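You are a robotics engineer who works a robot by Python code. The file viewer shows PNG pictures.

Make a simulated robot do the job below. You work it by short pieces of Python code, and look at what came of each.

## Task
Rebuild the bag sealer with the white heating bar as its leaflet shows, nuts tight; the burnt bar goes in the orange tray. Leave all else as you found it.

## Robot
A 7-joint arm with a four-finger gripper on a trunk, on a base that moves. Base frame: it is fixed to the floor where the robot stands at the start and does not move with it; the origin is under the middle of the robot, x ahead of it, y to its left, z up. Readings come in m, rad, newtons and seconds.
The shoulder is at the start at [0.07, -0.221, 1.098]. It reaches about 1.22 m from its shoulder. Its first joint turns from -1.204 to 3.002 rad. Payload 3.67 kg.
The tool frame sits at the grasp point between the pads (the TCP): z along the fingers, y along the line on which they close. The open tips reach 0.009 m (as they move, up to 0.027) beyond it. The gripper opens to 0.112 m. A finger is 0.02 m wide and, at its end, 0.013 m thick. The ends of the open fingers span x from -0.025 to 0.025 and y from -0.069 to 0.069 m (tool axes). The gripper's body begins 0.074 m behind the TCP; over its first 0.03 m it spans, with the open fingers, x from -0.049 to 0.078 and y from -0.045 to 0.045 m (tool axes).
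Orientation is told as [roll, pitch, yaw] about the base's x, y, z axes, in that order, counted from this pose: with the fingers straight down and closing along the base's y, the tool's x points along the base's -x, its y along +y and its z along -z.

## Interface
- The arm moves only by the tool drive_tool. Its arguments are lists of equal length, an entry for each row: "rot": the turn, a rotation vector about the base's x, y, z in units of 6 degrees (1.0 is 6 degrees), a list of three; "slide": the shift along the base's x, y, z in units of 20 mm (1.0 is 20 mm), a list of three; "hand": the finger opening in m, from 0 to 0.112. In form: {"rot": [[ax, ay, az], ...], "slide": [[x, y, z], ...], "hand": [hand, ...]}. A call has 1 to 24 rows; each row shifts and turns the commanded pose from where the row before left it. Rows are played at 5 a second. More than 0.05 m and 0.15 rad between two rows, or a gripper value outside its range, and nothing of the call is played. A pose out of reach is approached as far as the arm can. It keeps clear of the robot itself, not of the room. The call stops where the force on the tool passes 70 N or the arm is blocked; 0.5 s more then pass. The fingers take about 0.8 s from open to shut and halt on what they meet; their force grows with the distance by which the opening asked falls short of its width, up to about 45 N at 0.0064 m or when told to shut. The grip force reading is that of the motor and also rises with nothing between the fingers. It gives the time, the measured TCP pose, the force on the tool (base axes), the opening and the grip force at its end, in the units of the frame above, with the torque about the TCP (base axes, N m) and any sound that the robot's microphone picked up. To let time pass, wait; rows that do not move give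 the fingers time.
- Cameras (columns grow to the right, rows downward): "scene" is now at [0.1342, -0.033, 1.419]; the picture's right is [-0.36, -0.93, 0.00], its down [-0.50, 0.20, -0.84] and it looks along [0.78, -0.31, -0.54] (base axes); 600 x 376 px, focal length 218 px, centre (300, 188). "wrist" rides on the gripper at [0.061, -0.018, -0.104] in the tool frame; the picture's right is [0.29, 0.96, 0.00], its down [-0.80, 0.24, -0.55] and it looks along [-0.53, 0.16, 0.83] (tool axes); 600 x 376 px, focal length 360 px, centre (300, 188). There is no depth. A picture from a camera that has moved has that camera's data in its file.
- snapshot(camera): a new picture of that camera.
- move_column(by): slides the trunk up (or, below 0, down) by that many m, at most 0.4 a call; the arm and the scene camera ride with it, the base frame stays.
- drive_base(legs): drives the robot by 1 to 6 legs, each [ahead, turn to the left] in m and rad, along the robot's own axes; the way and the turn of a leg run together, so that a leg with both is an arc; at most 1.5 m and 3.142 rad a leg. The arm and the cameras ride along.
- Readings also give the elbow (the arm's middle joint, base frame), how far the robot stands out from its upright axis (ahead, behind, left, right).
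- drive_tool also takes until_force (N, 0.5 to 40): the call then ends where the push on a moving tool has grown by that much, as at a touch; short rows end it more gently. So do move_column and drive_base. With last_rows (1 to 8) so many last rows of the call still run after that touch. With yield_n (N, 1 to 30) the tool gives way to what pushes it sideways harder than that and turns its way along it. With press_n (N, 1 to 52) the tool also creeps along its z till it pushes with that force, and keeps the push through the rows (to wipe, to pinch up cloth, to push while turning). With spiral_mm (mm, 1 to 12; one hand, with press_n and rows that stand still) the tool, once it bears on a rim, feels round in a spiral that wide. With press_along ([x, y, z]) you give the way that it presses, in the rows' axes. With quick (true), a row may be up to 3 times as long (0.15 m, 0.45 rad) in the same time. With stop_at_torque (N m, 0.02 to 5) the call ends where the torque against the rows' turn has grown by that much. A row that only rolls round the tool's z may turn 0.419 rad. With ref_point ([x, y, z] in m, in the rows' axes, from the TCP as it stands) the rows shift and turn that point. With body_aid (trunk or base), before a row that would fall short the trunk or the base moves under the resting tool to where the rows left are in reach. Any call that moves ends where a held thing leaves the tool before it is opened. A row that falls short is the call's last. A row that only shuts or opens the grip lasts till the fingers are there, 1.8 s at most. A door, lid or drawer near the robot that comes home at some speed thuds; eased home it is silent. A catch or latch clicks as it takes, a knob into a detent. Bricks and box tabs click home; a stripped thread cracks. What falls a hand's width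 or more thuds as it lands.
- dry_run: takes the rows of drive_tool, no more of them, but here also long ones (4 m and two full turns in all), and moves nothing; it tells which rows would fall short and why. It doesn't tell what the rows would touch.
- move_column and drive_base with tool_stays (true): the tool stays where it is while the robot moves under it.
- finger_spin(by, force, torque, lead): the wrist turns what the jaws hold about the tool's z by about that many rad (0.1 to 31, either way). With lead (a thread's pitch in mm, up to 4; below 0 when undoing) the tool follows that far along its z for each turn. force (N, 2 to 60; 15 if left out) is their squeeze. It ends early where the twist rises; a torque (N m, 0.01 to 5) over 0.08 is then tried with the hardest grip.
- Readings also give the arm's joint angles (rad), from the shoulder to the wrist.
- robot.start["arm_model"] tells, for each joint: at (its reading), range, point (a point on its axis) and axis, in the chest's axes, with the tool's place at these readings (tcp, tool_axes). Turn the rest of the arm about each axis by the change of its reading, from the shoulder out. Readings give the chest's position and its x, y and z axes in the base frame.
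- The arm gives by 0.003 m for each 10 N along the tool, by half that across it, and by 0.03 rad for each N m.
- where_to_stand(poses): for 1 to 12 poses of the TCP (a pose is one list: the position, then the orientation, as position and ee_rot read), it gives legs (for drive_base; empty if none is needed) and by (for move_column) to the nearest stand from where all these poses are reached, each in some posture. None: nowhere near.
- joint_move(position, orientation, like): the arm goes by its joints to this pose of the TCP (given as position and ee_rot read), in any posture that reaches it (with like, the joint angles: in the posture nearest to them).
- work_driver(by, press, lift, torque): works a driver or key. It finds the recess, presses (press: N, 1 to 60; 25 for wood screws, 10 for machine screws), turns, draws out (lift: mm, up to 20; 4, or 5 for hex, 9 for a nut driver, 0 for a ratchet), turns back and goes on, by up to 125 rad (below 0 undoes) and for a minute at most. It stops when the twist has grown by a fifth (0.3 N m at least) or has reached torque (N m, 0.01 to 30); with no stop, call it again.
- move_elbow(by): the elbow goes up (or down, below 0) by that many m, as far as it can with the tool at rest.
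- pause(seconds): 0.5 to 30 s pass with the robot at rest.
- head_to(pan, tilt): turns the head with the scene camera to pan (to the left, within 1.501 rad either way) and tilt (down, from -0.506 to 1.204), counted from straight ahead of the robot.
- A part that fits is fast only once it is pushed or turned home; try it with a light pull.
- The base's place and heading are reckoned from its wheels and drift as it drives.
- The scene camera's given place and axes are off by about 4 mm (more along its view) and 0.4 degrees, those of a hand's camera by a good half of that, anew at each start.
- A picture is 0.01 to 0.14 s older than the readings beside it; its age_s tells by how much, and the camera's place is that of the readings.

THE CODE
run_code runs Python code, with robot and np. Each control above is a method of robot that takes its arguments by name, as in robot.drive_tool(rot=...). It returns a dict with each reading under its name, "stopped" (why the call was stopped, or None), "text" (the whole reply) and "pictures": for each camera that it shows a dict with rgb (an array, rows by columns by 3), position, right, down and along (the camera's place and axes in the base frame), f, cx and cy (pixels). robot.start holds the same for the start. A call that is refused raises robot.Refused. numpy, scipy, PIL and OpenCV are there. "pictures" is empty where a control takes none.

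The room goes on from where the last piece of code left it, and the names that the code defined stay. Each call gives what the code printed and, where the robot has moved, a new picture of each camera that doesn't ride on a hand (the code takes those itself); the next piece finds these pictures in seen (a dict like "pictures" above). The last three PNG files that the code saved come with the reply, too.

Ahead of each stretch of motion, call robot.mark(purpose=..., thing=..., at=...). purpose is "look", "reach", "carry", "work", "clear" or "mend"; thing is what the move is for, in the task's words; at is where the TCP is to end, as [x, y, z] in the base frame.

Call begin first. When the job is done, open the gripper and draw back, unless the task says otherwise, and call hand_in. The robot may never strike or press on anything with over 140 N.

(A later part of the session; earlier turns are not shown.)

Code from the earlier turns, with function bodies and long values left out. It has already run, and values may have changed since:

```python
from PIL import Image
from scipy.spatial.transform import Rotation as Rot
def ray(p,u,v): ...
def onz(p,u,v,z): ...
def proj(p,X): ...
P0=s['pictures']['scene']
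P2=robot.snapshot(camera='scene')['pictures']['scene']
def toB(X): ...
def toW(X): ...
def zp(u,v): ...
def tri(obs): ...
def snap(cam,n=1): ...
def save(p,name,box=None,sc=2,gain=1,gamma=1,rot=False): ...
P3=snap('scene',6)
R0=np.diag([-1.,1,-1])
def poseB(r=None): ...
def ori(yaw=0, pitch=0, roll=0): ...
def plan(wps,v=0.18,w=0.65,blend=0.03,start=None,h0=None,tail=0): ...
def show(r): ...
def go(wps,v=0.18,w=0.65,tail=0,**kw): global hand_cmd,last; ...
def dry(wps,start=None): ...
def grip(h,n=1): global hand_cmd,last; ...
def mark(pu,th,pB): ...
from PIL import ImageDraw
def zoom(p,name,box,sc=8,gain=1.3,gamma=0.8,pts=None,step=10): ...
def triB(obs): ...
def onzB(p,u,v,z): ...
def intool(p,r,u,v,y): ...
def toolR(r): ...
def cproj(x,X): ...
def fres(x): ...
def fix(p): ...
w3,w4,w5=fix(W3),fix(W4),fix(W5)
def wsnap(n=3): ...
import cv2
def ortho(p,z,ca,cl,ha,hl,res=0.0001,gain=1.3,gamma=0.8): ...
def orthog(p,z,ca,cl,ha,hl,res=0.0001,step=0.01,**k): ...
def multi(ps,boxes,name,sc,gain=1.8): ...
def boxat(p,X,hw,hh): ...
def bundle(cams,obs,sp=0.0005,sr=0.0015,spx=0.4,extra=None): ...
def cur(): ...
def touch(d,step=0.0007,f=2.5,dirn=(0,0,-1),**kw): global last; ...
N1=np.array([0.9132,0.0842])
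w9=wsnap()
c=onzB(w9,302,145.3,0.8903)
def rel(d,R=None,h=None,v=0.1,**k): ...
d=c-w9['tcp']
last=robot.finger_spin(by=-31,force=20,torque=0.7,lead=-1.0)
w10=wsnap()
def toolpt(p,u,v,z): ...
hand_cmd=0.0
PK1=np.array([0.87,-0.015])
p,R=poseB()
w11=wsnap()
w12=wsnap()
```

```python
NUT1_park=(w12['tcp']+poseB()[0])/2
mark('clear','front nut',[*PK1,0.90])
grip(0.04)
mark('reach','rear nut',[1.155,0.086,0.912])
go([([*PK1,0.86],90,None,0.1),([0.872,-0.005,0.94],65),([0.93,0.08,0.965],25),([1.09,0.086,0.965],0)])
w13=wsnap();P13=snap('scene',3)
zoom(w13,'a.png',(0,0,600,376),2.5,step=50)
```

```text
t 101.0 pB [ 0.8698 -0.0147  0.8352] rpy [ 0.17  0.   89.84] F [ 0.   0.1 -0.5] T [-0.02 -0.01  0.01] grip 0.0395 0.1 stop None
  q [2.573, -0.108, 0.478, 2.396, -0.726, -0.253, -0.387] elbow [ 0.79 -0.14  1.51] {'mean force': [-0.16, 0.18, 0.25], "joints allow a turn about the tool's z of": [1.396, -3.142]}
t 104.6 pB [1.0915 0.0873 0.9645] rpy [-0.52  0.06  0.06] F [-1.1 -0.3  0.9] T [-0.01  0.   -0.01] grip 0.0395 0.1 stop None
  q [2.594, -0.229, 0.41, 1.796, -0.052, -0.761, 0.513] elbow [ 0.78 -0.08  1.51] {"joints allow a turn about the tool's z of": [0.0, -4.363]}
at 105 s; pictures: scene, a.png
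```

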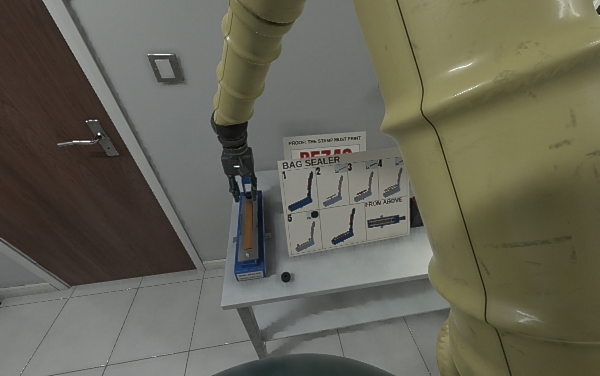

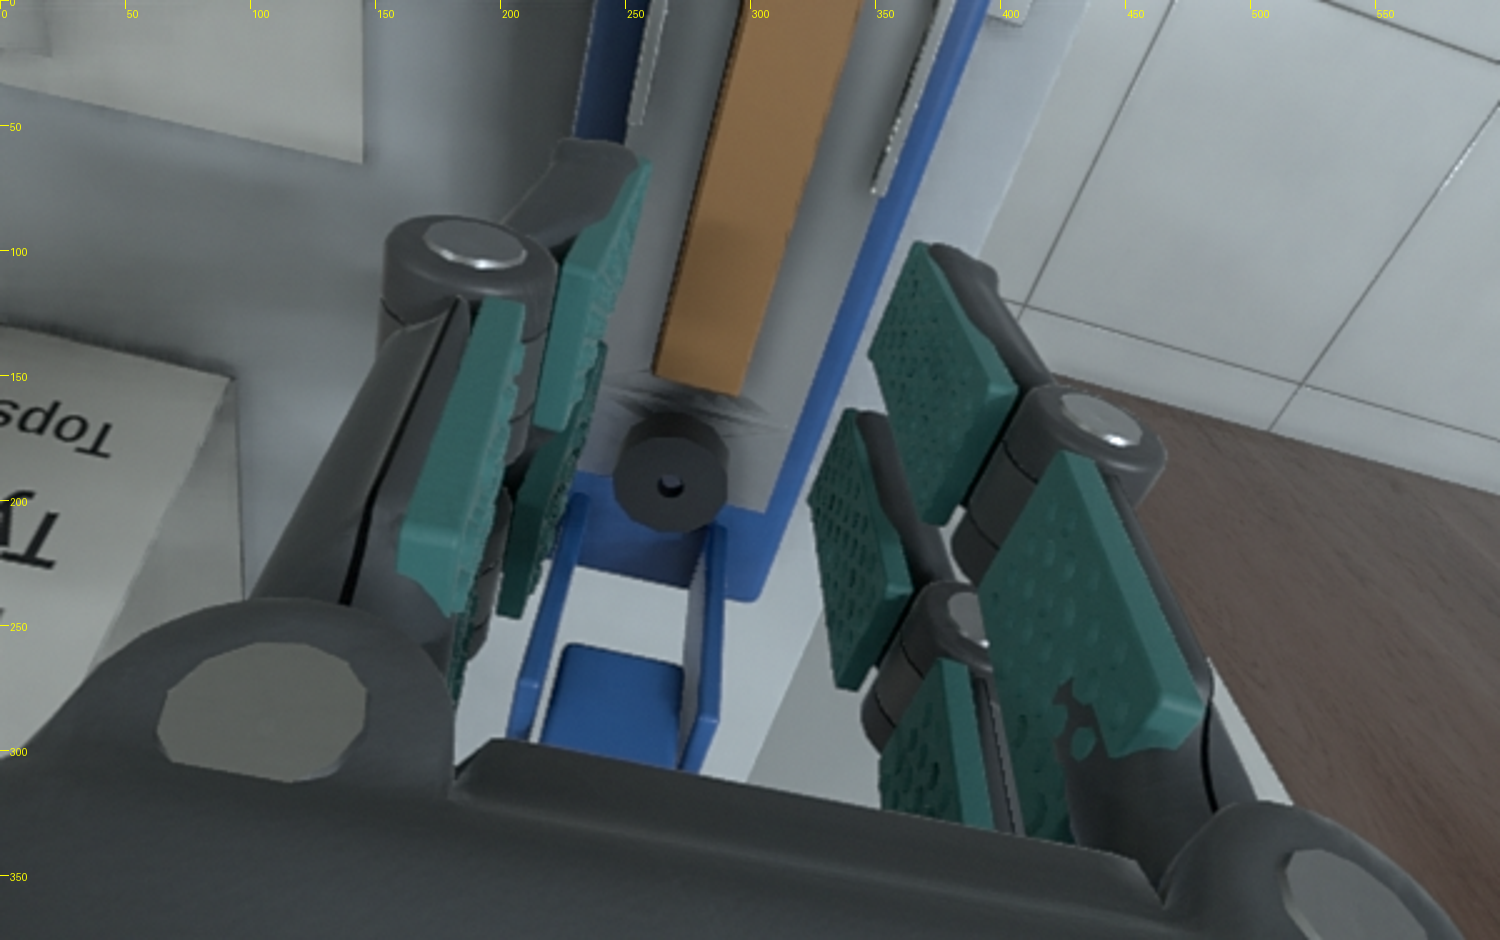

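```python
def onplaneB(p,u,v,n,c):
    o,d=ray(p,u,v);o=toB(o);d=toB(d);n=np.array(n,float);return o+d*(c-o@n)/(d@n)
print('nut',onzB(w13,670.5/2.5,486/2.5,0.8895))
print('cover end',onzB(w13,656/2.5,375/2.5,0.8835),onzB(w13,740/2.5,395/2.5,0.8835))
print('frame corner',onzB(w13,765/2.5,514/2.5,0.877))
print('tabs',onzB(w13,636/2.5,124/2.5,0.8835),onzB(w13,878/2.5,195/2.5,0.8835))
print('base top highlight');triB([(w4,343.7,40),(w5,382,61)]);triB([(w4,313.4,49.3),(w5,345.4,75.3)])
for z in (0.85,0.86):
    b1=onzB(w13,578/2.5,495/2.5,z);b2=onzB(w13,716/2.5,528/2.5,z);print('bracket base',b1,b2,'rear',onzB(w13,630/2.5,575/2.5,z))
    print(' top',onplaneB(w13,528/2.5,683/2.5,[1,0,0],b1[0]),onplaneB(w13,708/2.5,719/2.5,[1,0,0],b2[0]))
triB([(w13,625/2.5,654/2.5),(P3,220+28.4,170+13.2)])
triB([(w13,528/2.5,683/2.5),(P3,220+33.8,170+9)])
# leaflet rectified
LC=np.array([[1.087,-0.02,1.066],[1.117,-0.439,1.063],[0.966,-0.449,0.8],[0.936,-0.031,0.803]])
src=np.float32([[275+2.2,140+21],[275+134,140+6],[275+134.5,140+95],[275+14.3,140+117.2]])
Hm=cv2.getPerspectiveTransform(src-0.5,np.float32([[0,0],[1260,0],[1260,900],[0,900]]))
save(cv2.warpPerspective(P3['rgb'].astype(np.float32),Hm,(1260,900),flags=cv2.INTER_CUBIC),'a.png',None,1,1.4)
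for a in (1.22,1.25,1.28,1.31): print(onplaneB(P3,180+258/5,50+153/5,[1,0,0],a).round(3),onplaneB(P2,*zp(132,158),[1,0,0],a).round(3))
```

```text
nut [1.15477818 0.08898745 0.8895    ]
cover end [1.12961006 0.07876604 0.8835    ] [1.12897639 0.09886621 0.8835    ]
frame corner [1.16480592 0.11621369 0.877     ]
tabs [1.07662883 0.06201526 0.8835    ] [1.07583519 0.1128258  0.8835    ]
base top highlight
[0.8847 0.1214 0.8505] [[0.0, -0.1], [-0.1, 0.1]]
[0.8927 0.1021 0.8685] [[0.0, -0.1], [-0.1, 0.1]]
bracket base [1.1932775  0.06689484 0.85      ] [1.19307082 0.10954925 0.85      ] rear [1.21903096 0.08848584 0.85      ]
 top [1.1932775  0.06786397 0.92461859] [1.19307082 0.11054059 0.92432504]
bracket base [1.1858646  0.06717317 0.86      ] [1.18566734 0.10788358 0.86      ] rear [1.21044433 0.08778015 0.86      ]
 top [1.1858646  0.06809813 0.93121781] [1.18566734 0.10882974 0.93093764]
[1.1875 0.0894 0.9141] [[2.3, -0.5], [0.4, -0.2]]
[1.1813 0.0683 0.9351] [[0.3, -0.2], [0.0, -0.0]]
[1.22  0.087 1.248] [1.22  0.084 1.247]
[1.25  0.091 1.241] [1.25  0.087 1.242]
[1.28  0.096 1.234] [1.28  0.09  1.237]
[1.31  0.1   1.227] [1.31  0.093 1.232]
at 105 s; pictures: a.png
```

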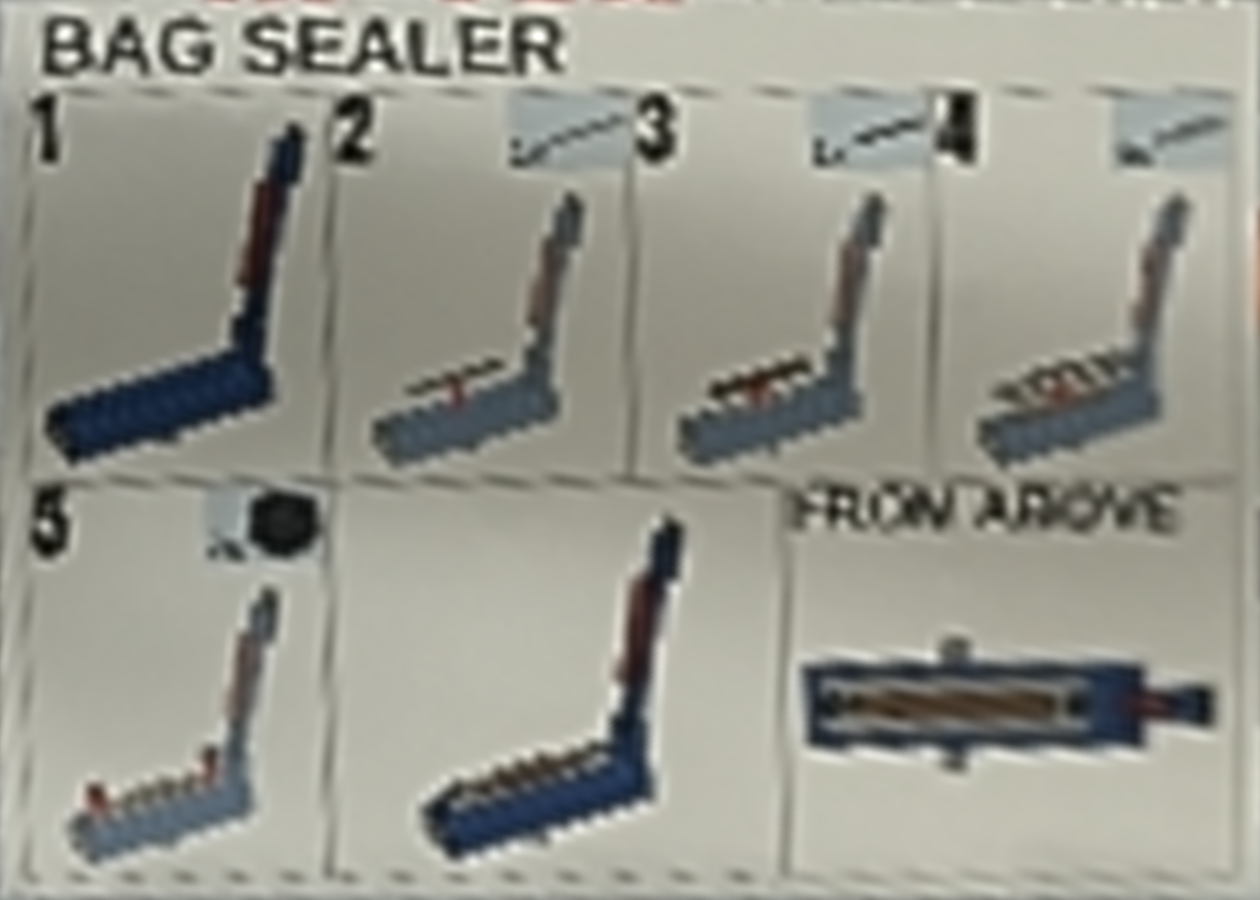

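```python
def sym(p,uvL,uvR):
    A=np.zeros((3,3));b=np.zeros(3)
    for uv,m in ((uvL,np.array([1,-1,1])),(uvR,np.ones(3))):
        o,d=ray(p,*uv);o=m*(p['R'].T@(toB(o)-p['tcp']));d=m*(p['R'].T@toB(d));M=np.eye(3)-np.outer(d,d);A+=M;b+=M@o
    return np.linalg.solve(A,b)
def toolx(p,u,v,x):
    o,d=ray(p,u,v);o=p['R'].T@(toB(o)-p['tcp']);d=p['R'].T@toB(d);return o+d*(x-o[0])/d[0]
k=sym(w13,(190,98),(440.5,168));print('knuckle',k)
print('knuckle outer',toolx(w13,154,98,k[0]-0.002),toolx(w13,467,183,k[0]-0.002))
print('tip outer',sym(w13,(223,57),(399,109)))
print('base disc',sym(w13,(105,285),(555,365)))
print('link outer',toolx(w13,97,240,0.022),toolx(w13,150,145,0.022),toolx(w13,503,322,0.022))
save(P0,'a.png',(0,130,160,310),6,2.2,0.8)
save(P3,'b.png',(45,60,215,230),6,2.0,0.8)
print(robot.start['arm_model']['range'])
```

```text
knuckle [ 0.0259766  0.033104  -0.0219773]
knuckle outer [ 0.0239766  -0.04096666 -0.02298255] [ 0.0239766   0.04214018 -0.02230385]
tip outer [0.02452689 0.03304134 0.02333235]
base disc [ 0.02817903  0.0276695  -0.07886443]
link outer [ 0.022      -0.03362774 -0.06771458] [ 0.022      -0.03581769 -0.04046607] [ 0.022       0.03045556 -0.06718436]
[[-1.15192, 2.96706], [-0.40143, 2.56563], [-2.56563, 2.56563], [0.03491, 2.51327], [-2.86234, 2.86234], [-2.00713, 2.00713], [-3.00197, 3.00197]]
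at 105 s; pictures: a.png, b.png
```

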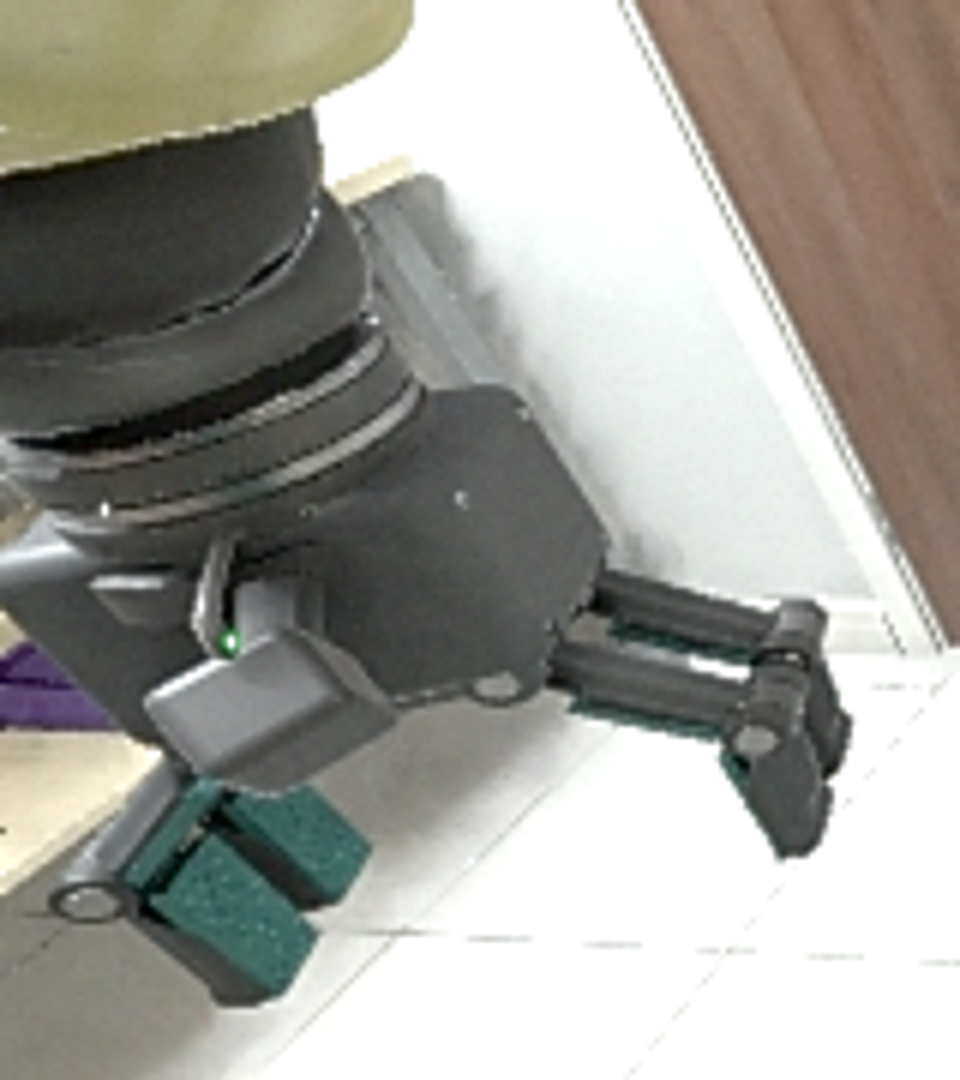

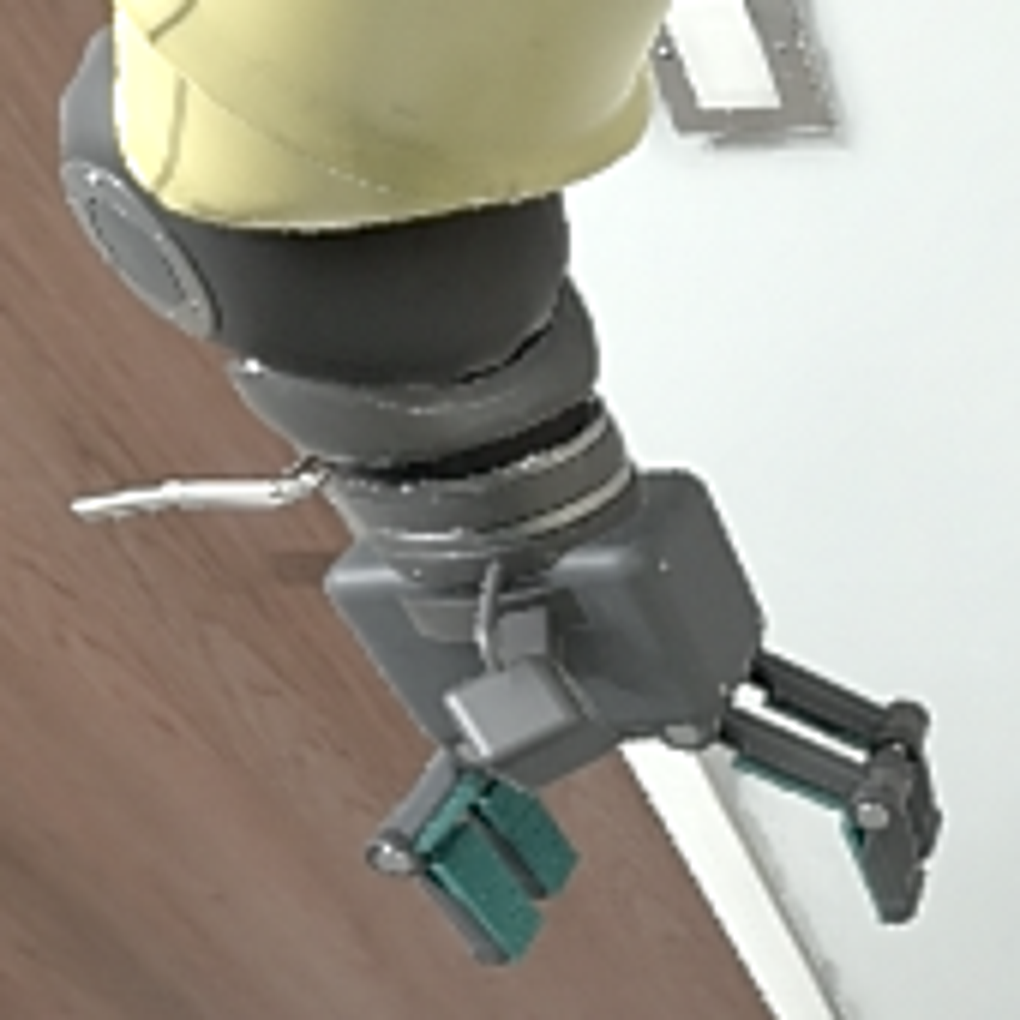

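```python
from scipy.ndimage import map_coordinates, gaussian_filter
def fitnut(p,c0,z,RF=0.014,show_=None,sr=0.003):
    res=0.0002;h=0.024
    im=ortho(p,z,c0[0],c0[1],h,h,res,gain=2.0).astype(float);g=gaussian_filter(im.mean(2),1)
    ga,gl=np.gradient(g)
    def samp(M,a,l): return map_coordinates(M,[(h-a)/res,(h-l)/res],order=1)
    t=np.linspace(-0.22,0.22,7)
    best=[]
    for al in np.arange(0,30,1.5):
        an=np.radians(al+30*np.arange(12))[:,None]
        pa=RF*(np.cos(an)-t*np.sin(an));pl=RF*(np.sin(an)+t*np.cos(an))
        D=np.arange(-sr,sr+1e-6,0.0002);DA,DL=np.meshgrid(D,D,indexing='ij')
        A=DA[...,None,None]+pa;L=DL[...,None,None]+pl
        gn=np.abs(samp(ga,A,L)*np.cos(an)+samp(gl,A,L)*np.sin(an));gt=np.abs(-samp(ga,A,L)*np.sin(an)+samp(gl,A,L)*np.cos(an))
        sc=np.sqrt(np.clip(gn-1.5*gt,0,None)).mean((2,3));i=np.unravel_index(sc.argmax(),sc.shape);best.append((sc[i],al,DA[i],DL[i]))
    sc,al,da,dl=max(best);c=np.array([c0[0]+da,c0[1]+dl])
    if show_:
        I=Image.fromarray(orthog(p,z,c0[0],c0[1],h,h,0.00006,gain=2.0));d=ImageDraw.Draw(I)
        an=np.radians(al+15+30*np.arange(13));R=RF/np.cos(np.radians(15))
        d.line([((h-dl-R*np.sin(a))/0.00006,(h-da-R*np.cos(a))/0.00006) for a in an],fill='red');I.save(show_)
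    return c,al,round(sc,2)
print(fitnut(w13,[1.1548,0.089],0.8895,show_='a.png'))
N2=np.array([1.1543,0.089]);E=0.018
def around(N,yaw,z,e=None):
    e=E if e is None else e;a=np.radians(yaw);return [N[0]-e*np.cos(a),N[1]-e*np.sin(a),z]
dry([(around(N2,0,0.94),0),(around(N2,-40,0.912),-40),(around(N2,45,0.912),45)])
```

```text
(array([1.155, 0.089]), np.float64(16.5), np.float64(2.03))
every row is in reach
at 105 s; pictures: scene, a.png
```

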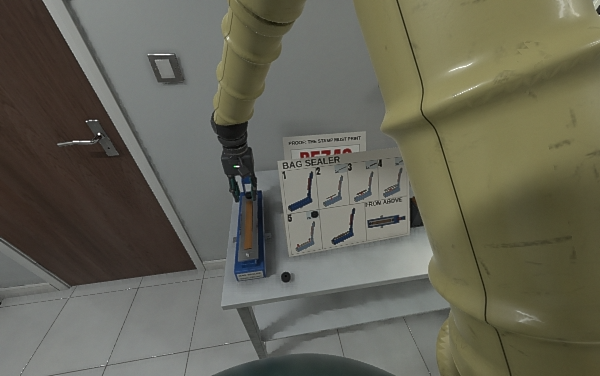

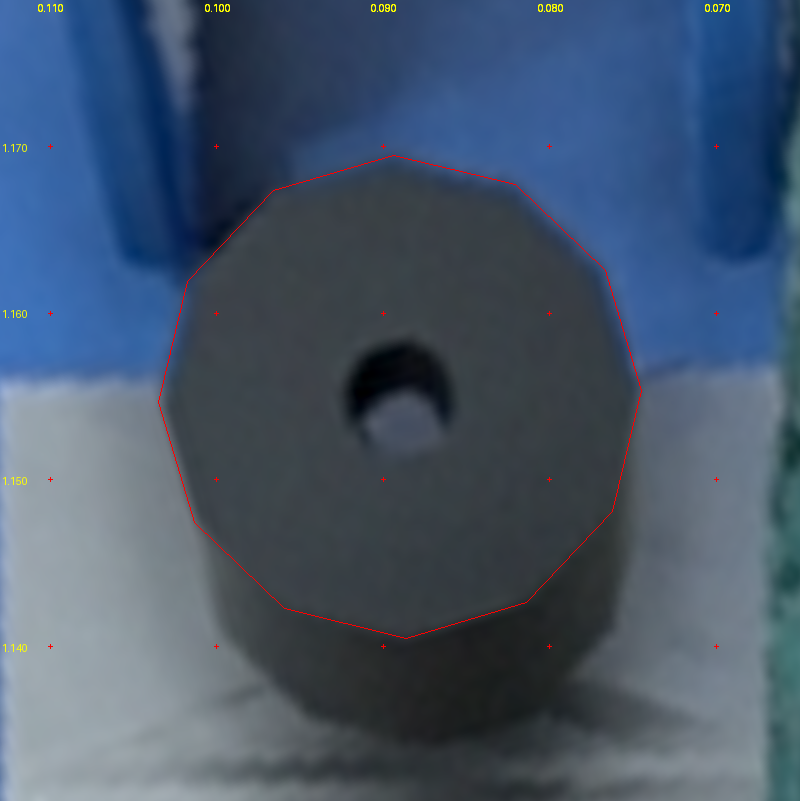

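```python
N2=np.array([1.1533,0.0888]);E=0.0185;ZN=0.8915
go([(around(N2,-14,0.935),-14),(around(N2,-14,0.9128),-14)],v=0.04,w=0.4,until_force=4)
w14=wsnap();print(w14['tcp'].round(4))
print(fitnut(w14,N2,ZN,RF=0.01352,show_='b.png'))
zoom(w14,'a.png',(100,30,500,340),3,1.6,step=50)
```

```text
t 108.1 pB [1.1333 0.0904 0.912 ] rpy [  0.29   0.17 -13.81] F [-0.9  0.3  0.3] T [-0.03 -0.03 -0.01] grip 0.0395 0.1 stop None
  q [2.459, -0.227, 0.387, 1.702, -0.11, -0.73, 0.775] elbow [ 0.83 -0.08  1.47] {"joints allow a turn about the tool's z of": [0.175, -4.538]}
[1.1337 0.0923 0.9129]
(array([1.1527, 0.0874]), np.float64(16.5), np.float64(2.03))
at 108 s; pictures: scene, b.png, a.png
```

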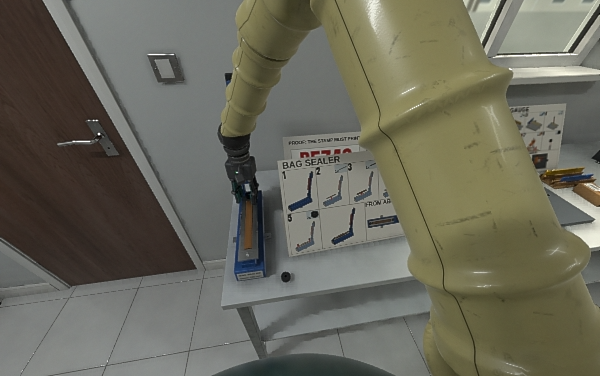

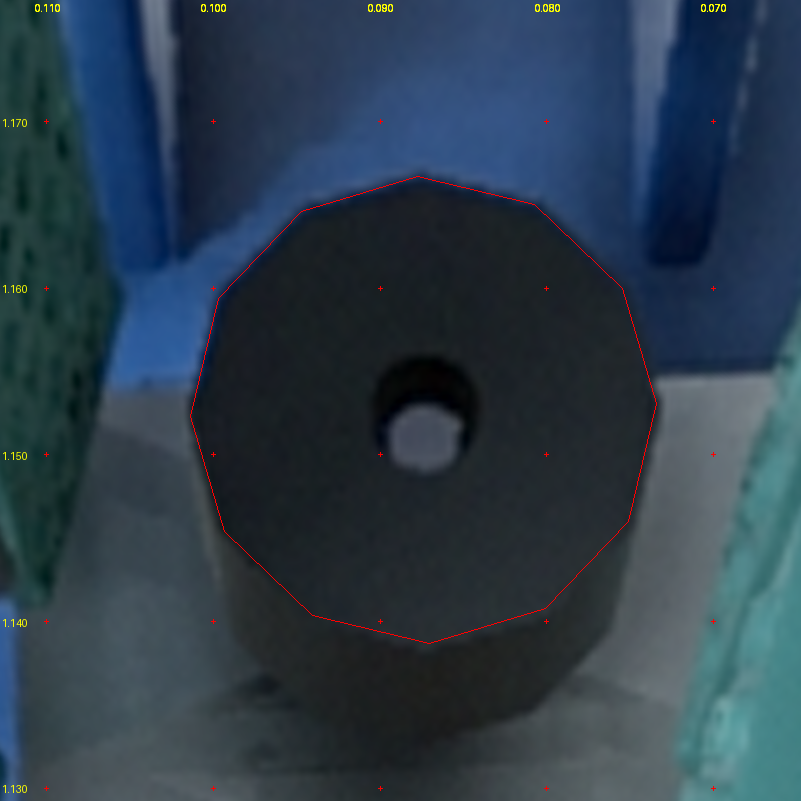

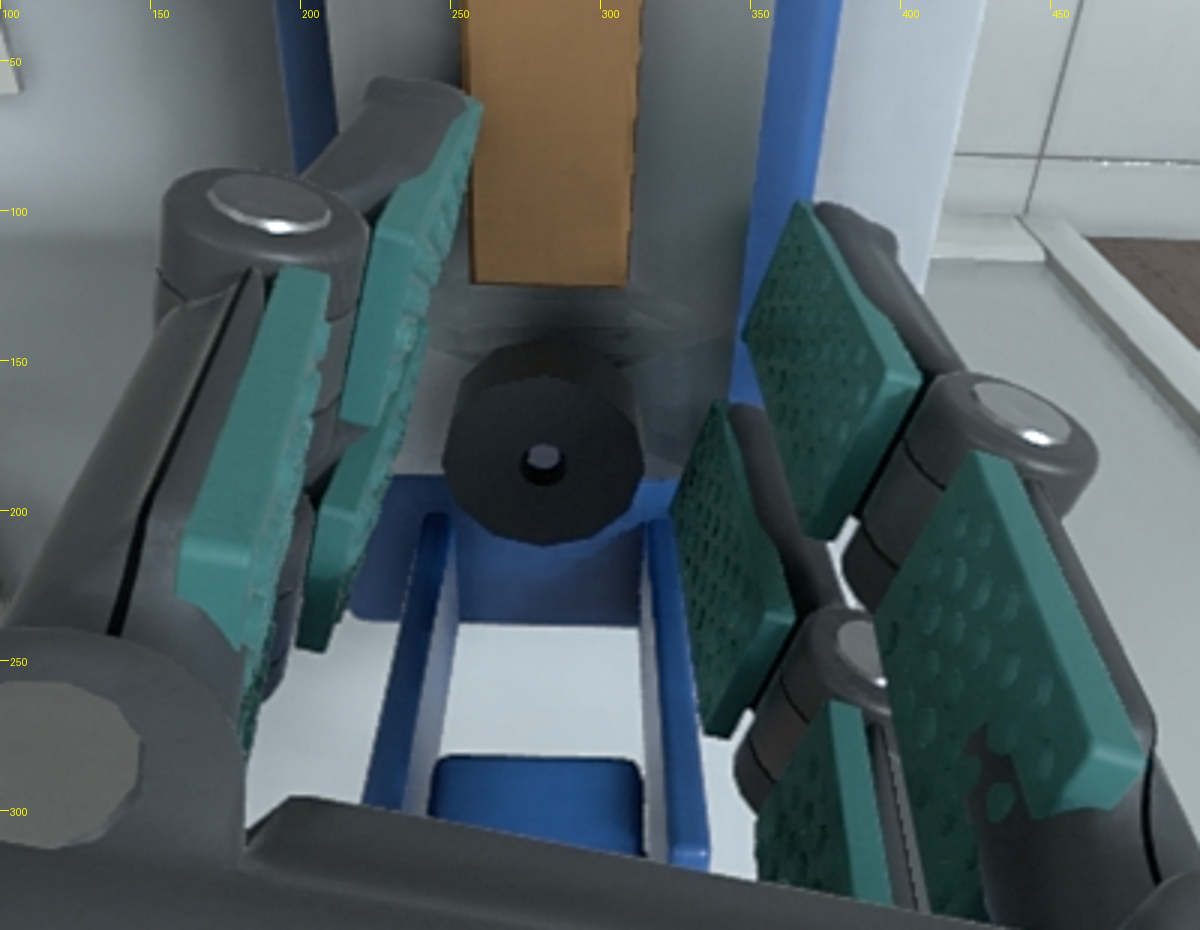

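```python
triB([(w13,625/2.5,654/2.5),(w14,100+538/3,30+758/3)]);triB([(w13,708/2.5,719/2.5),(w14,100+690/3,30+855/3)]);triB([(w13,716/2.5,528/2.5),(w14,100+657/3,30+520/3)])
def turn_rows(deg,dz=0,h=0.0,mx=8.4,ease=True):
    n=max(1,int(np.ceil(abs(deg)/mx+(0.9 if ease else 0))));wt=np.ones(n)
    if ease and n>2: wt[0]=wt[-1]=0.55
    wt/=wt.sum()
    return dict(rot=[[0,0,float(deg*x/6)] for x in wt],slide=[[0,0,float(dz*x/0.02)] for x in wt],hand=[h]*n)
OFF=w14['R'].T@(np.array([1.1527,0.0874,ZN])-w14['tcp']);print(OFF)
def refp():
    p,R=poseB();return toW(R@R0@OFF).tolist()
def turn(deg,dz=0,h=None,mx=8.4,quiet=False,**kw):
    global last,hand_cmd
    if h is not None: hand_cmd=h
    last=robot.drive_tool(**turn_rows(deg,dz,hand_cmd,mx),ref_point=refp(),**kw)
    brief()
    return last
def brief():
    p,R=poseB();print('t',last['time'],'axis',(p+R@R0@OFF).round(4),'rpy',Rot.from_matrix(R).as_euler('xyz',degrees=True).round(1),'F',toB(last.get('mean force',last['force'])).round(1),'T',toB(last['ft_torque']).round(2),'g',last['grip_width'],last['stopped'],last.get('sound',''))
np.set_printoptions(suppress=True,linewidth=200)
mark('work','rear nut',around(N2,46,0.9125))
grip(0.0)
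turn(30,0.0001,mx=5,stop_at_torque=0.9)
w15=wsnap();print(fitnut(w15,N2,ZN,RF=0.01352))
zoom(w15,'a.png',(100,30,500,340),3,1.6,step=50)
```

```text
[1.1926 0.0883 0.9093] [[-0.3, -0.8], [0.7, 1.1]]
[1.1873 0.1088 0.9291] [[-0.7, -0.6], [1.2, 0.8]]
[1.1761 0.1059 0.872 ] [[0.4, -0.8], [-0.2, 1.1]]
[-0.01958988 -0.00034517  0.02136503]
t 108.7 pB [1.1331 0.0917 0.912 ] rpy [  0.17   0.11 -13.98] F [-0.7 -2.8  1.1] T [ 0.03 -0.02 -0.01] grip 0.0274 45.1 stop None
  q [2.459, -0.227, 0.387, 1.702, -0.11, -0.73, 0.775] elbow [ 0.83 -0.08  1.47] {'mean force': [-0.68, -0.52, 0.82], "joints allow a turn about the tool's z of": [0.175, -4.538]}
t 110.4 axis [1.1522 0.0873 0.8903] rpy [ 0.5 -0.2 15.9] F [-0.6  2.3  0. ] T [ 0.02 -0.02  0.01] g 0.027 None 
(array([1.1521, 0.0892]), np.float64(18.0), np.float64(1.89))
at 110 s; pictures: scene, a.png
```

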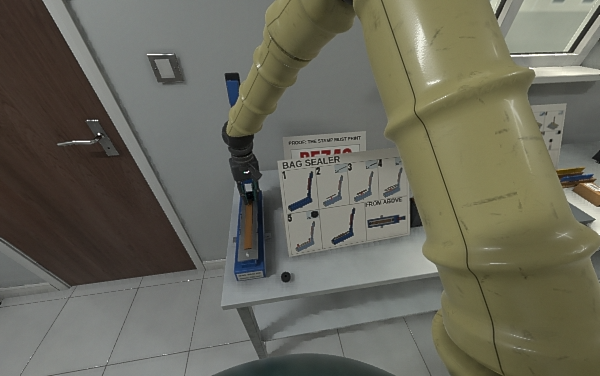

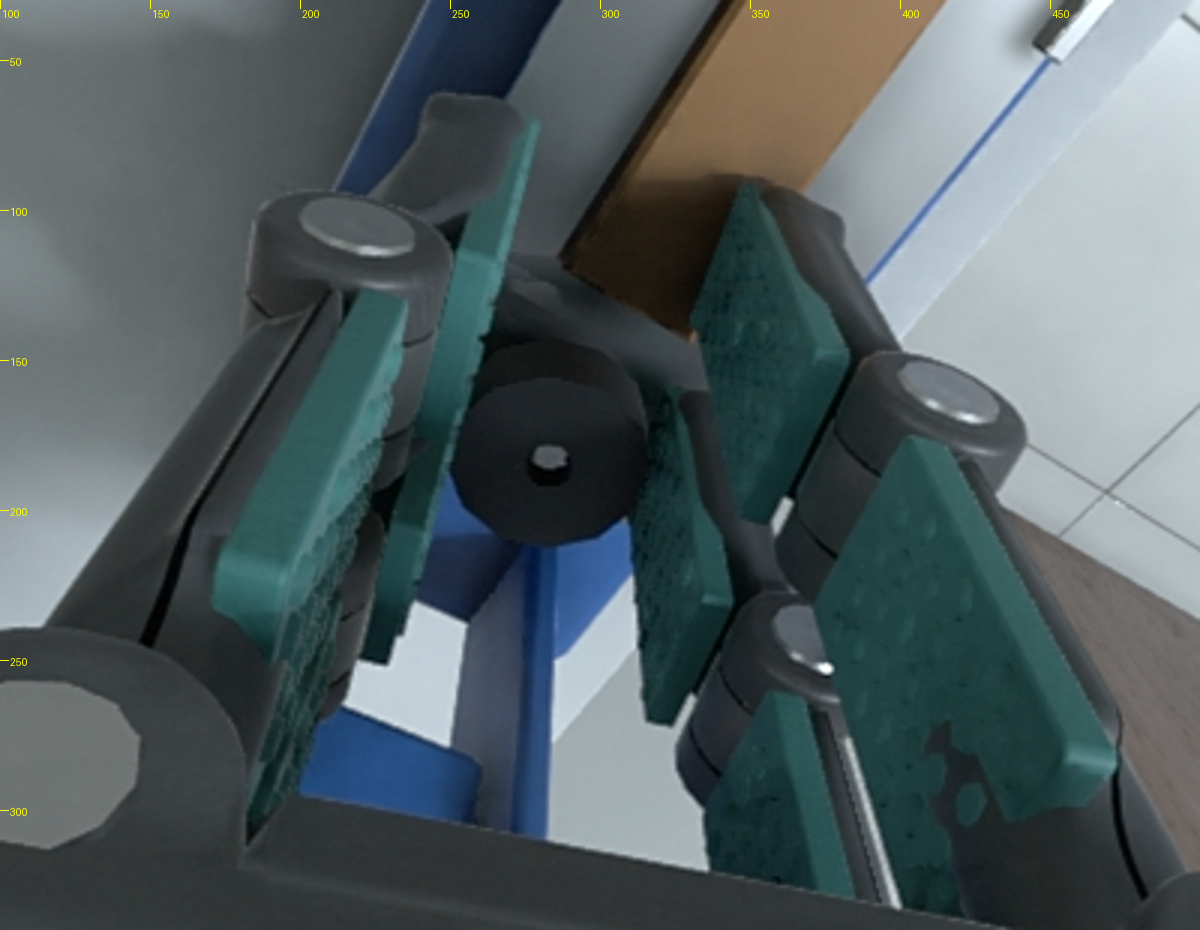

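```python
turn(30,0.0001,mx=5,stop_at_torque=0.25)
tot=60
if not last['stopped']:
    wa=wsnap(1)
    grip(0.0345)
    turn(-90,0,mx=6,until_force=4)
    w16=wsnap();print(fitnut(w16,N2,ZN,RF=0.01352),w16['tcp'])
    zoom(wa,'a.png',(100,30,500,340),2.5,1.6,step=50);zoom(w16,'b.png',(100,30,500,340),2.5,1.6,step=50)
```

```text
t 112.2 axis [1.1518 0.0882 0.891 ] rpy [ 0.3 -0.3 46.2] F [-3.7  3.7  3.1] T [ 0.13 -0.02  0.03] g 0.027 None 
t 113.7 pB [1.1383 0.0737 0.912 ] rpy [ 0.34 -0.23 46.24] F [ 0.2 -0.5 -1. ] T [ 0.01 -0.02 -0.02] grip 0.0347 0.0 stop None
  q [2.367, -0.03, 0.548, 1.709, -0.497, -0.791, -0.002] elbow [ 0.88 -0.18  1.45] {'mean force': [-0.27, 0.66, 0.3], "joints allow a turn about the tool's z of": [1.222, -3.491]}
t 117.3 axis [1.153  0.088  0.8907] rpy [  0.2   0.  -43.9] F [-0.  -0.2  0. ] T [-0.04  0.01  0.02] g 0.0347 None 
(array([1.1529, 0.0858]), np.float64(18.0), np.float64(0.84)) [1.13972526 0.10142865 0.91342261]
at 117 s; pictures: scene, a.png, b.png
```

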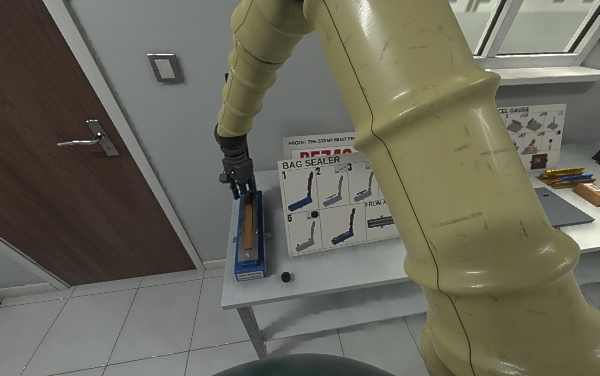

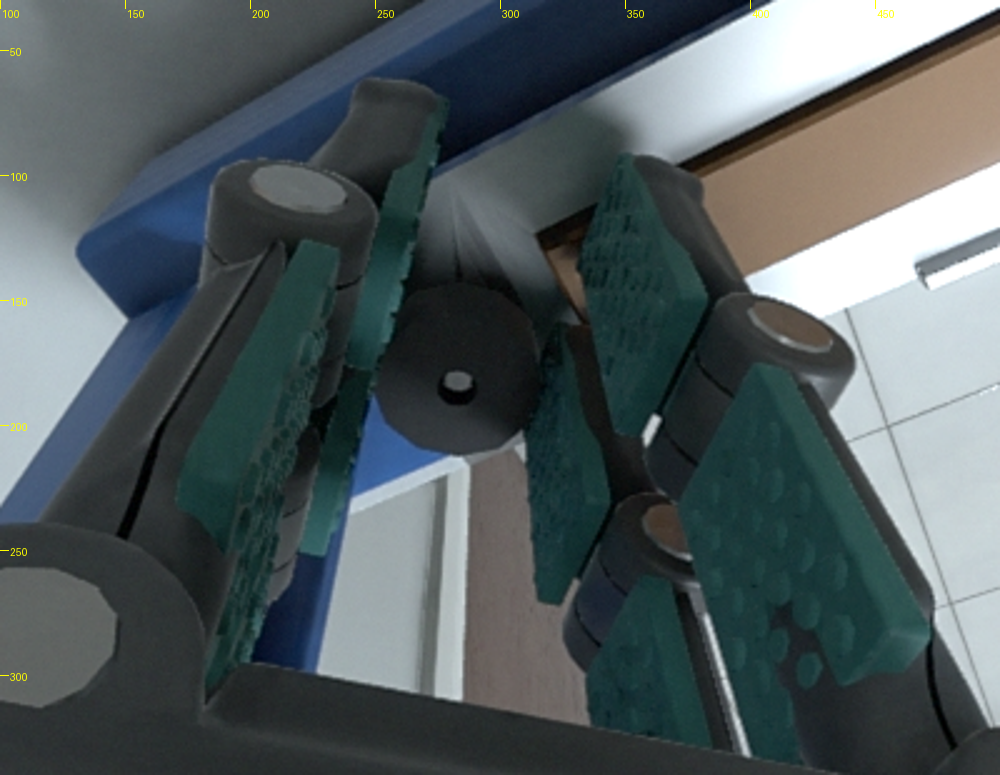

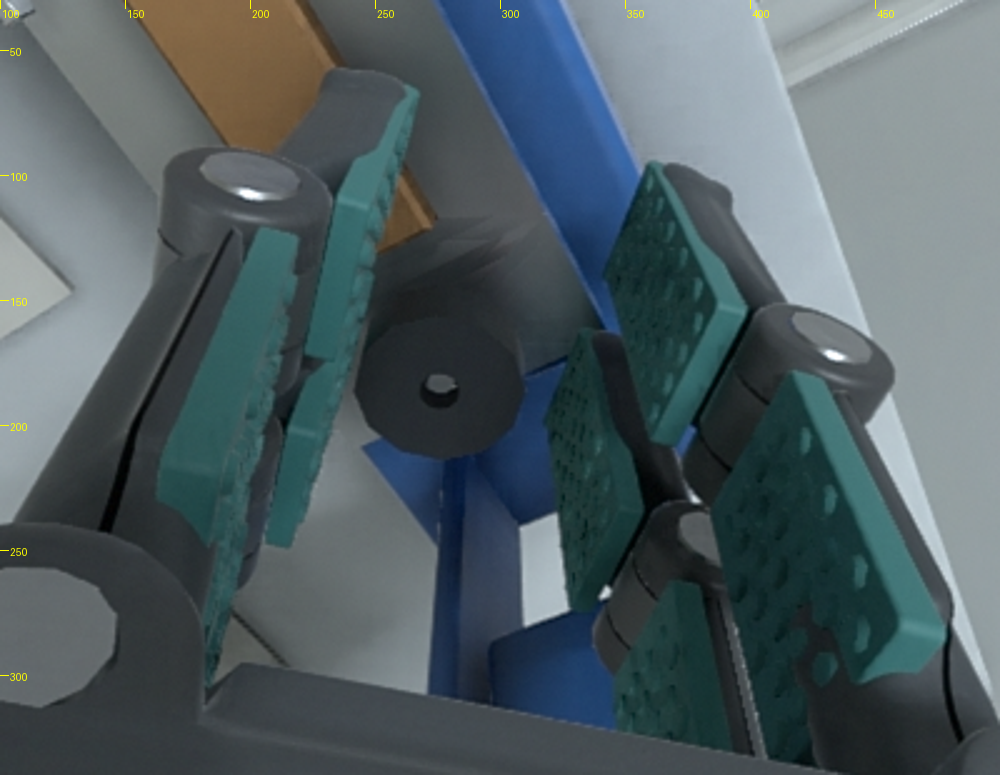

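```python
def findhole(p,uv0,rad=7.5,sr=14):
    g=gaussian_filter(p['rgb'].mean(2),0.6)+2;g=np.log(g)
    an=np.linspace(0,2*np.pi,32,endpoint=False)
    D=np.arange(-sr,sr+.1,0.25);U,V=np.meshgrid(uv0[0]+D,uv0[1]+D)
    def ring(r): return map_coordinates(g,[V[...,None]-0.5+r*0.9*np.sin(an),U[...,None]-0.5+r*np.cos(an)],order=1)
    sc=np.clip(ring(rad+0.9)-ring(rad-0.9),0,None).mean(2);i=np.unravel_index(sc.argmax(),sc.shape);return (U[i],V[i]),sc[i].round(2)
for p in (w14,w15,wa,w16):
    uv,sc=findhole(p,(281,185));print(uv,sc,toolpt(p,*uv,0.0213).round(4))
def slide(dB,h=None,n=1,**kw):
    global last,hand_cmd
    if h is not None: hand_cmd=h
    last=robot.drive_tool(rot=[[0,0,0]]*n,slide=[(toW(np.array(dB,float))/0.02/n).tolist()]*n,hand=[hand_cmd]*n,**kw);return last
OFF=np.array([-0.0173,0,0.0213]);TGT=np.array([-0.0196,0.0002,0.0213])
def centre_err():
    p=wsnap(1);uv,sc=findhole(p,(281,185));e=toolpt(p,*uv,0.0213)-TGT;print('   hole',np.round(uv,1),sc,'err',(e*1000).round(1));return p['R']@e*[1,1,0]
def undo_stroke():
    global tot,last,hand_cmd
    e=centre_err()
    if np.linalg.norm(e)>0.004: raise Exception('off')
    if np.linalg.norm(e)>0.0009: slide(e)
    slide([0,0,0],0.0)
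    turn(90,0.00025,stop_at_torque=0.5)
    if last['stopped']: raise Exception('stop')
    tot+=90
def back_stroke():
    slide([0,0,0],0.0345);centre_err()
    turn(-90)
    if last['stopped']: raise Exception('stop')
for i in range(3):
    undo_stroke();back_stroke()
w17=wsnap();centre_err();print(tot)
zoom(w17,'a.png',(200,110,380,250),6,2.0)
```

```text
(np.float64(281.0), np.float64(185.25)) 0.51 [-0.0194 -0.0005  0.0213]
(np.float64(283.0), np.float64(185.5)) 0.43 [-0.0193  0.0003  0.0213]
(np.float64(283.0), np.float64(185.25)) 0.64 [-0.0192  0.0003  0.0213]
(np.float64(275.75), np.float64(186.5)) 0.38 [-0.0207 -0.0024  0.0213]
   hole [275.8 186.5] 0.38 err [-1.1 -2.6 -0. ]
t 121.5 axis [1.1506 0.0864 0.8908] rpy [ 0.1 -0.5 46.1] F [1.9 3.6 0.6] T [-0.02  0.   -0.04] g 0.0262 None 
   hole [283.8 186. ] 0.73 err [ 0.1  0.5 -0. ]
t 125.3 axis [1.1474 0.0862 0.8916] rpy [  0.2   0.1 -44.2] F [-0.9 -0.9  0.6] T [ 0.03 -0.01  0.  ] g 0.0338 None 
   hole [285.2 187.2] 0.43 err [-0.3  1.3  0. ]
t 129.2 axis [1.151  0.0881 0.8904] rpy [ 0.1 -0.1 46.2] F [-2.   1.6  0.3] T [-0.01 -0.04  0.05] g 0.026 None 
   hole [286. 187.] 0.7 err [-0.1  1.5 -0. ]
t 132.5 axis [1.1517 0.0871 0.8914] rpy [  0.2   0.1 -44.1] F [0.9 0.1 0.5] T [ 0.02 -0.05  0.02] g 0.0338 None 
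   hole [280.5 183.2] 0.45 err [ 1.1 -1.2  0. ]
t 136.4 axis [1.1498 0.0869 0.8919] rpy [ 0.2 -0.3 45.6] F [4.2 0.9 2.9] T [-0.01  0.   -0.09] g 0.026 None 
   hole [283.8 185.8] 0.75 err [0.2 0.5 0. ]
t 140.3 axis [1.1501 0.0883 0.8922] rpy [  0.4  -0.1 -43.9] F [ 0.5 -0.4 -1.2] T [0.   0.01 0.03] g 0.0339 None 
   hole [282.8 188. ] 0.45 err [-1.   0.4  0. ]
330
at 140 s; pictures: scene, a.png
```

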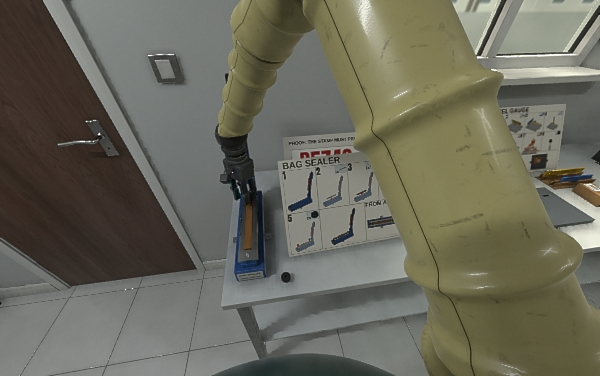

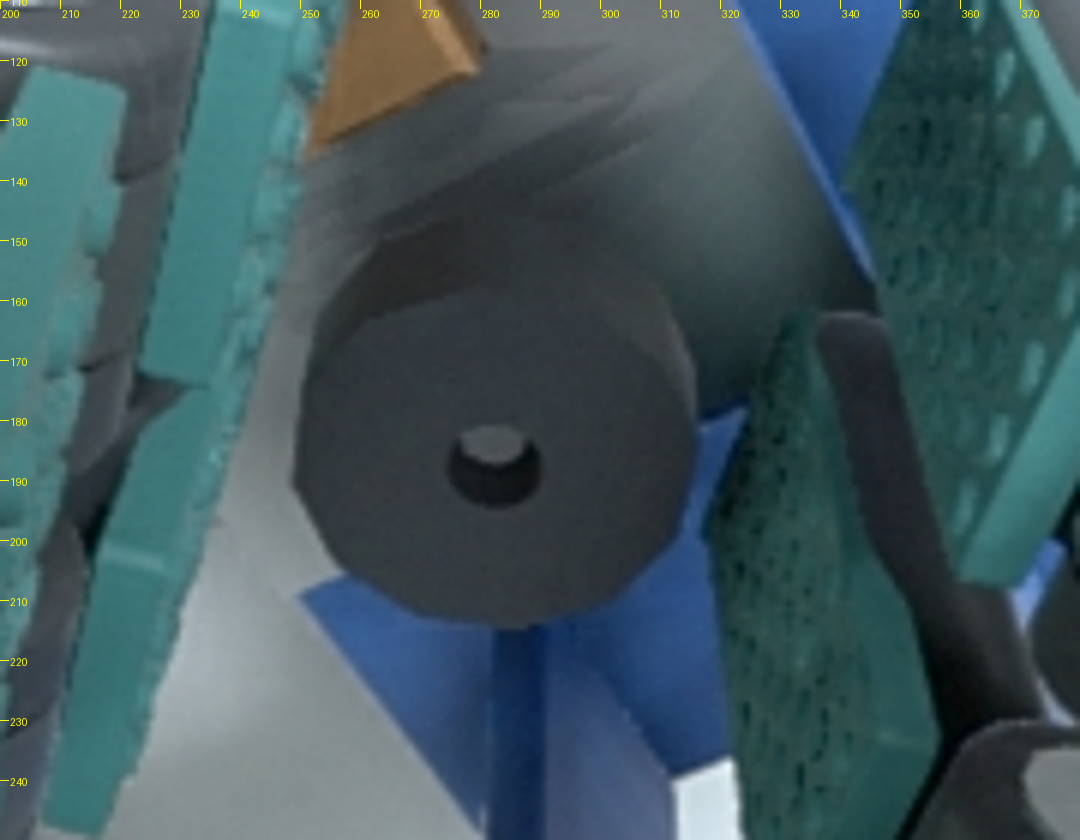

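```python
def undo_stroke():
    global tot,last,hand_cmd
    e=centre_err()
    if np.linalg.norm(e)>0.004: raise Exception('off')
    if np.linalg.norm(e)>0.0014: slide(e*0.7)
    slide([0,0,0],0.0)
    turn(90,0.00025,stop_at_torque=0.5)
    if last['stopped']: raise Exception('stop')
    tot+=90
def back_stroke():
    slide([0,0,0],0.0345)
    turn(-90)
    if last['stopped']: raise Exception('stop')
hist=[]
for i in range(8):
    undo_stroke();back_stroke();hist.append(wsnap(2))
centre_err();print(tot)
multi([hist[3],hist[7]],[(235,135,330,225)]*2,'a.png',8,2.2)
```

```text
hole [282.5 188. ] 0.45 err [-1.   0.3  0. ]
t 143.6 axis [1.1492 0.0862 0.8909] rpy [ 0.3 -0.3 46.2] F [ 2.  -1.6  1.4] T [-0.01  0.03 -0.07] g 0.026 None 
t 147.0 axis [1.1493 0.0889 0.89  ] rpy [  0.3   0.  -43.9] F [ 0.1  0.5 -0.4] T [ 0.   -0.03  0.  ] g 0.0339 None 
   hole [282.5 189.5] 0.49 err [-1.7  0.5 -0. ]
t 150.7 axis [1.1503 0.0872 0.8909] rpy [ 0.3  0.1 46.4] F [-5.1  1.6 -0.6] T [-0.06 -0.04  0.04] g 0.0256 None 
t 154.5 axis [1.1501 0.0881 0.8925] rpy [ -0.1  -0.2 -43.7] F [-0.8  1.   0.4] T [-0.03  0.02  0.  ] g 0.034 None 
   hole [281. 188.] 0.53 err [-1.2 -0.3 -0. ]
t 158.3 axis [1.1501 0.088  0.8906] rpy [ 0.2 -0.1 46.4] F [-1.9 -0.4  2.4] T [ 0.08  0.02 -0.01] g 0.0257 None 
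t 161.6 axis [1.1499 0.0879 0.8907] rpy [  0.1  -0.1 -44.1] F [-0.4 -0.3  0.2] T [-0.04  0.01 -0.02] g 0.0341 None 
   hole [284.2 189.5] 0.65 err [-1.5  1.2  0. ]
t 165.5 axis [1.1516 0.0886 0.8908] rpy [ 0.3  0.  46.1] F [-4.3 -0.1  0.7] T [0.01 0.   0.05] g 0.0261 None 
t 169.3 axis [1.151  0.0853 0.8905] rpy [  0.3  -0.1 -44.1] F [-0.1  0.2  0.1] T [-0.02 -0.02  0.01] g 0.034 None 
   hole [281.  184.5] 0.55 err [ 0.5 -0.8 -0. ]
t 172.9 axis [1.1514 0.087  0.8912] rpy [ 0.2  0.  46. ] F [-0.8  1.8 -0.7] T [-0.03 -0.22  0.01] g 0.0262 None 
t 176.3 axis [1.151  0.0857 0.8921] rpy [  0.4  -0.1 -44.2] F [ 0.3  0.3 -0.3] T [ 0.01  0.03 -0.02] g 0.0343 None 
   hole [282.8 186. ] 0.57 err [0.  0.1 0. ]
t 179.7 axis [1.1511 0.0886 0.8904] rpy [ 0.2 -0.2 46.5] F [-2.2  1.9  0.8] T [0.01 0.   0.01] g 0.0258 None 
t 183.2 axis [1.1509 0.0864 0.8904] rpy [  0.3   0.1 -44.1] F [ 0.3 -1.7  0.5] T [-0.    0.01  0.  ] g 0.034 None 
   hole [282.  187.2] 0.61 err [-0.7 -0.   0. ]
t 186.4 axis [1.1502 0.0876 0.8901] rpy [ 0.1  0.  46.1] F [-2.2  2.1  0. ] T [0.09 0.06 0.  ] g 0.026 None 
t 190.0 axis [1.1509 0.0863 0.8901] rpy [  0.2  -0.1 -43.8] F [ 0.4  0.5 -0.1] T [ 0.01  0.   -0.01] g 0.0338 None 
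   hole [281. 188.] 0.73 err [-1.2 -0.3  0. ]
t 193.3 axis [1.1508 0.0873 0.8912] rpy [ 0.1  0.  46.4] F [-2.2  1.5  0.2] T [ 0.01 -0.02  0.01] g 0.026 None 
t 196.7 axis [1.1513 0.0867 0.89  ] rpy [  0.4   0.1 -44.2] F [-0.  -0.2 -0.5] T [ 0.   -0.01 -0.02] g 0.0341 None 
   hole [283.8 189.5] 0.73 err [-1.6  1.   0. ]
1050
at 197 s; pictures: scene, a.png
```

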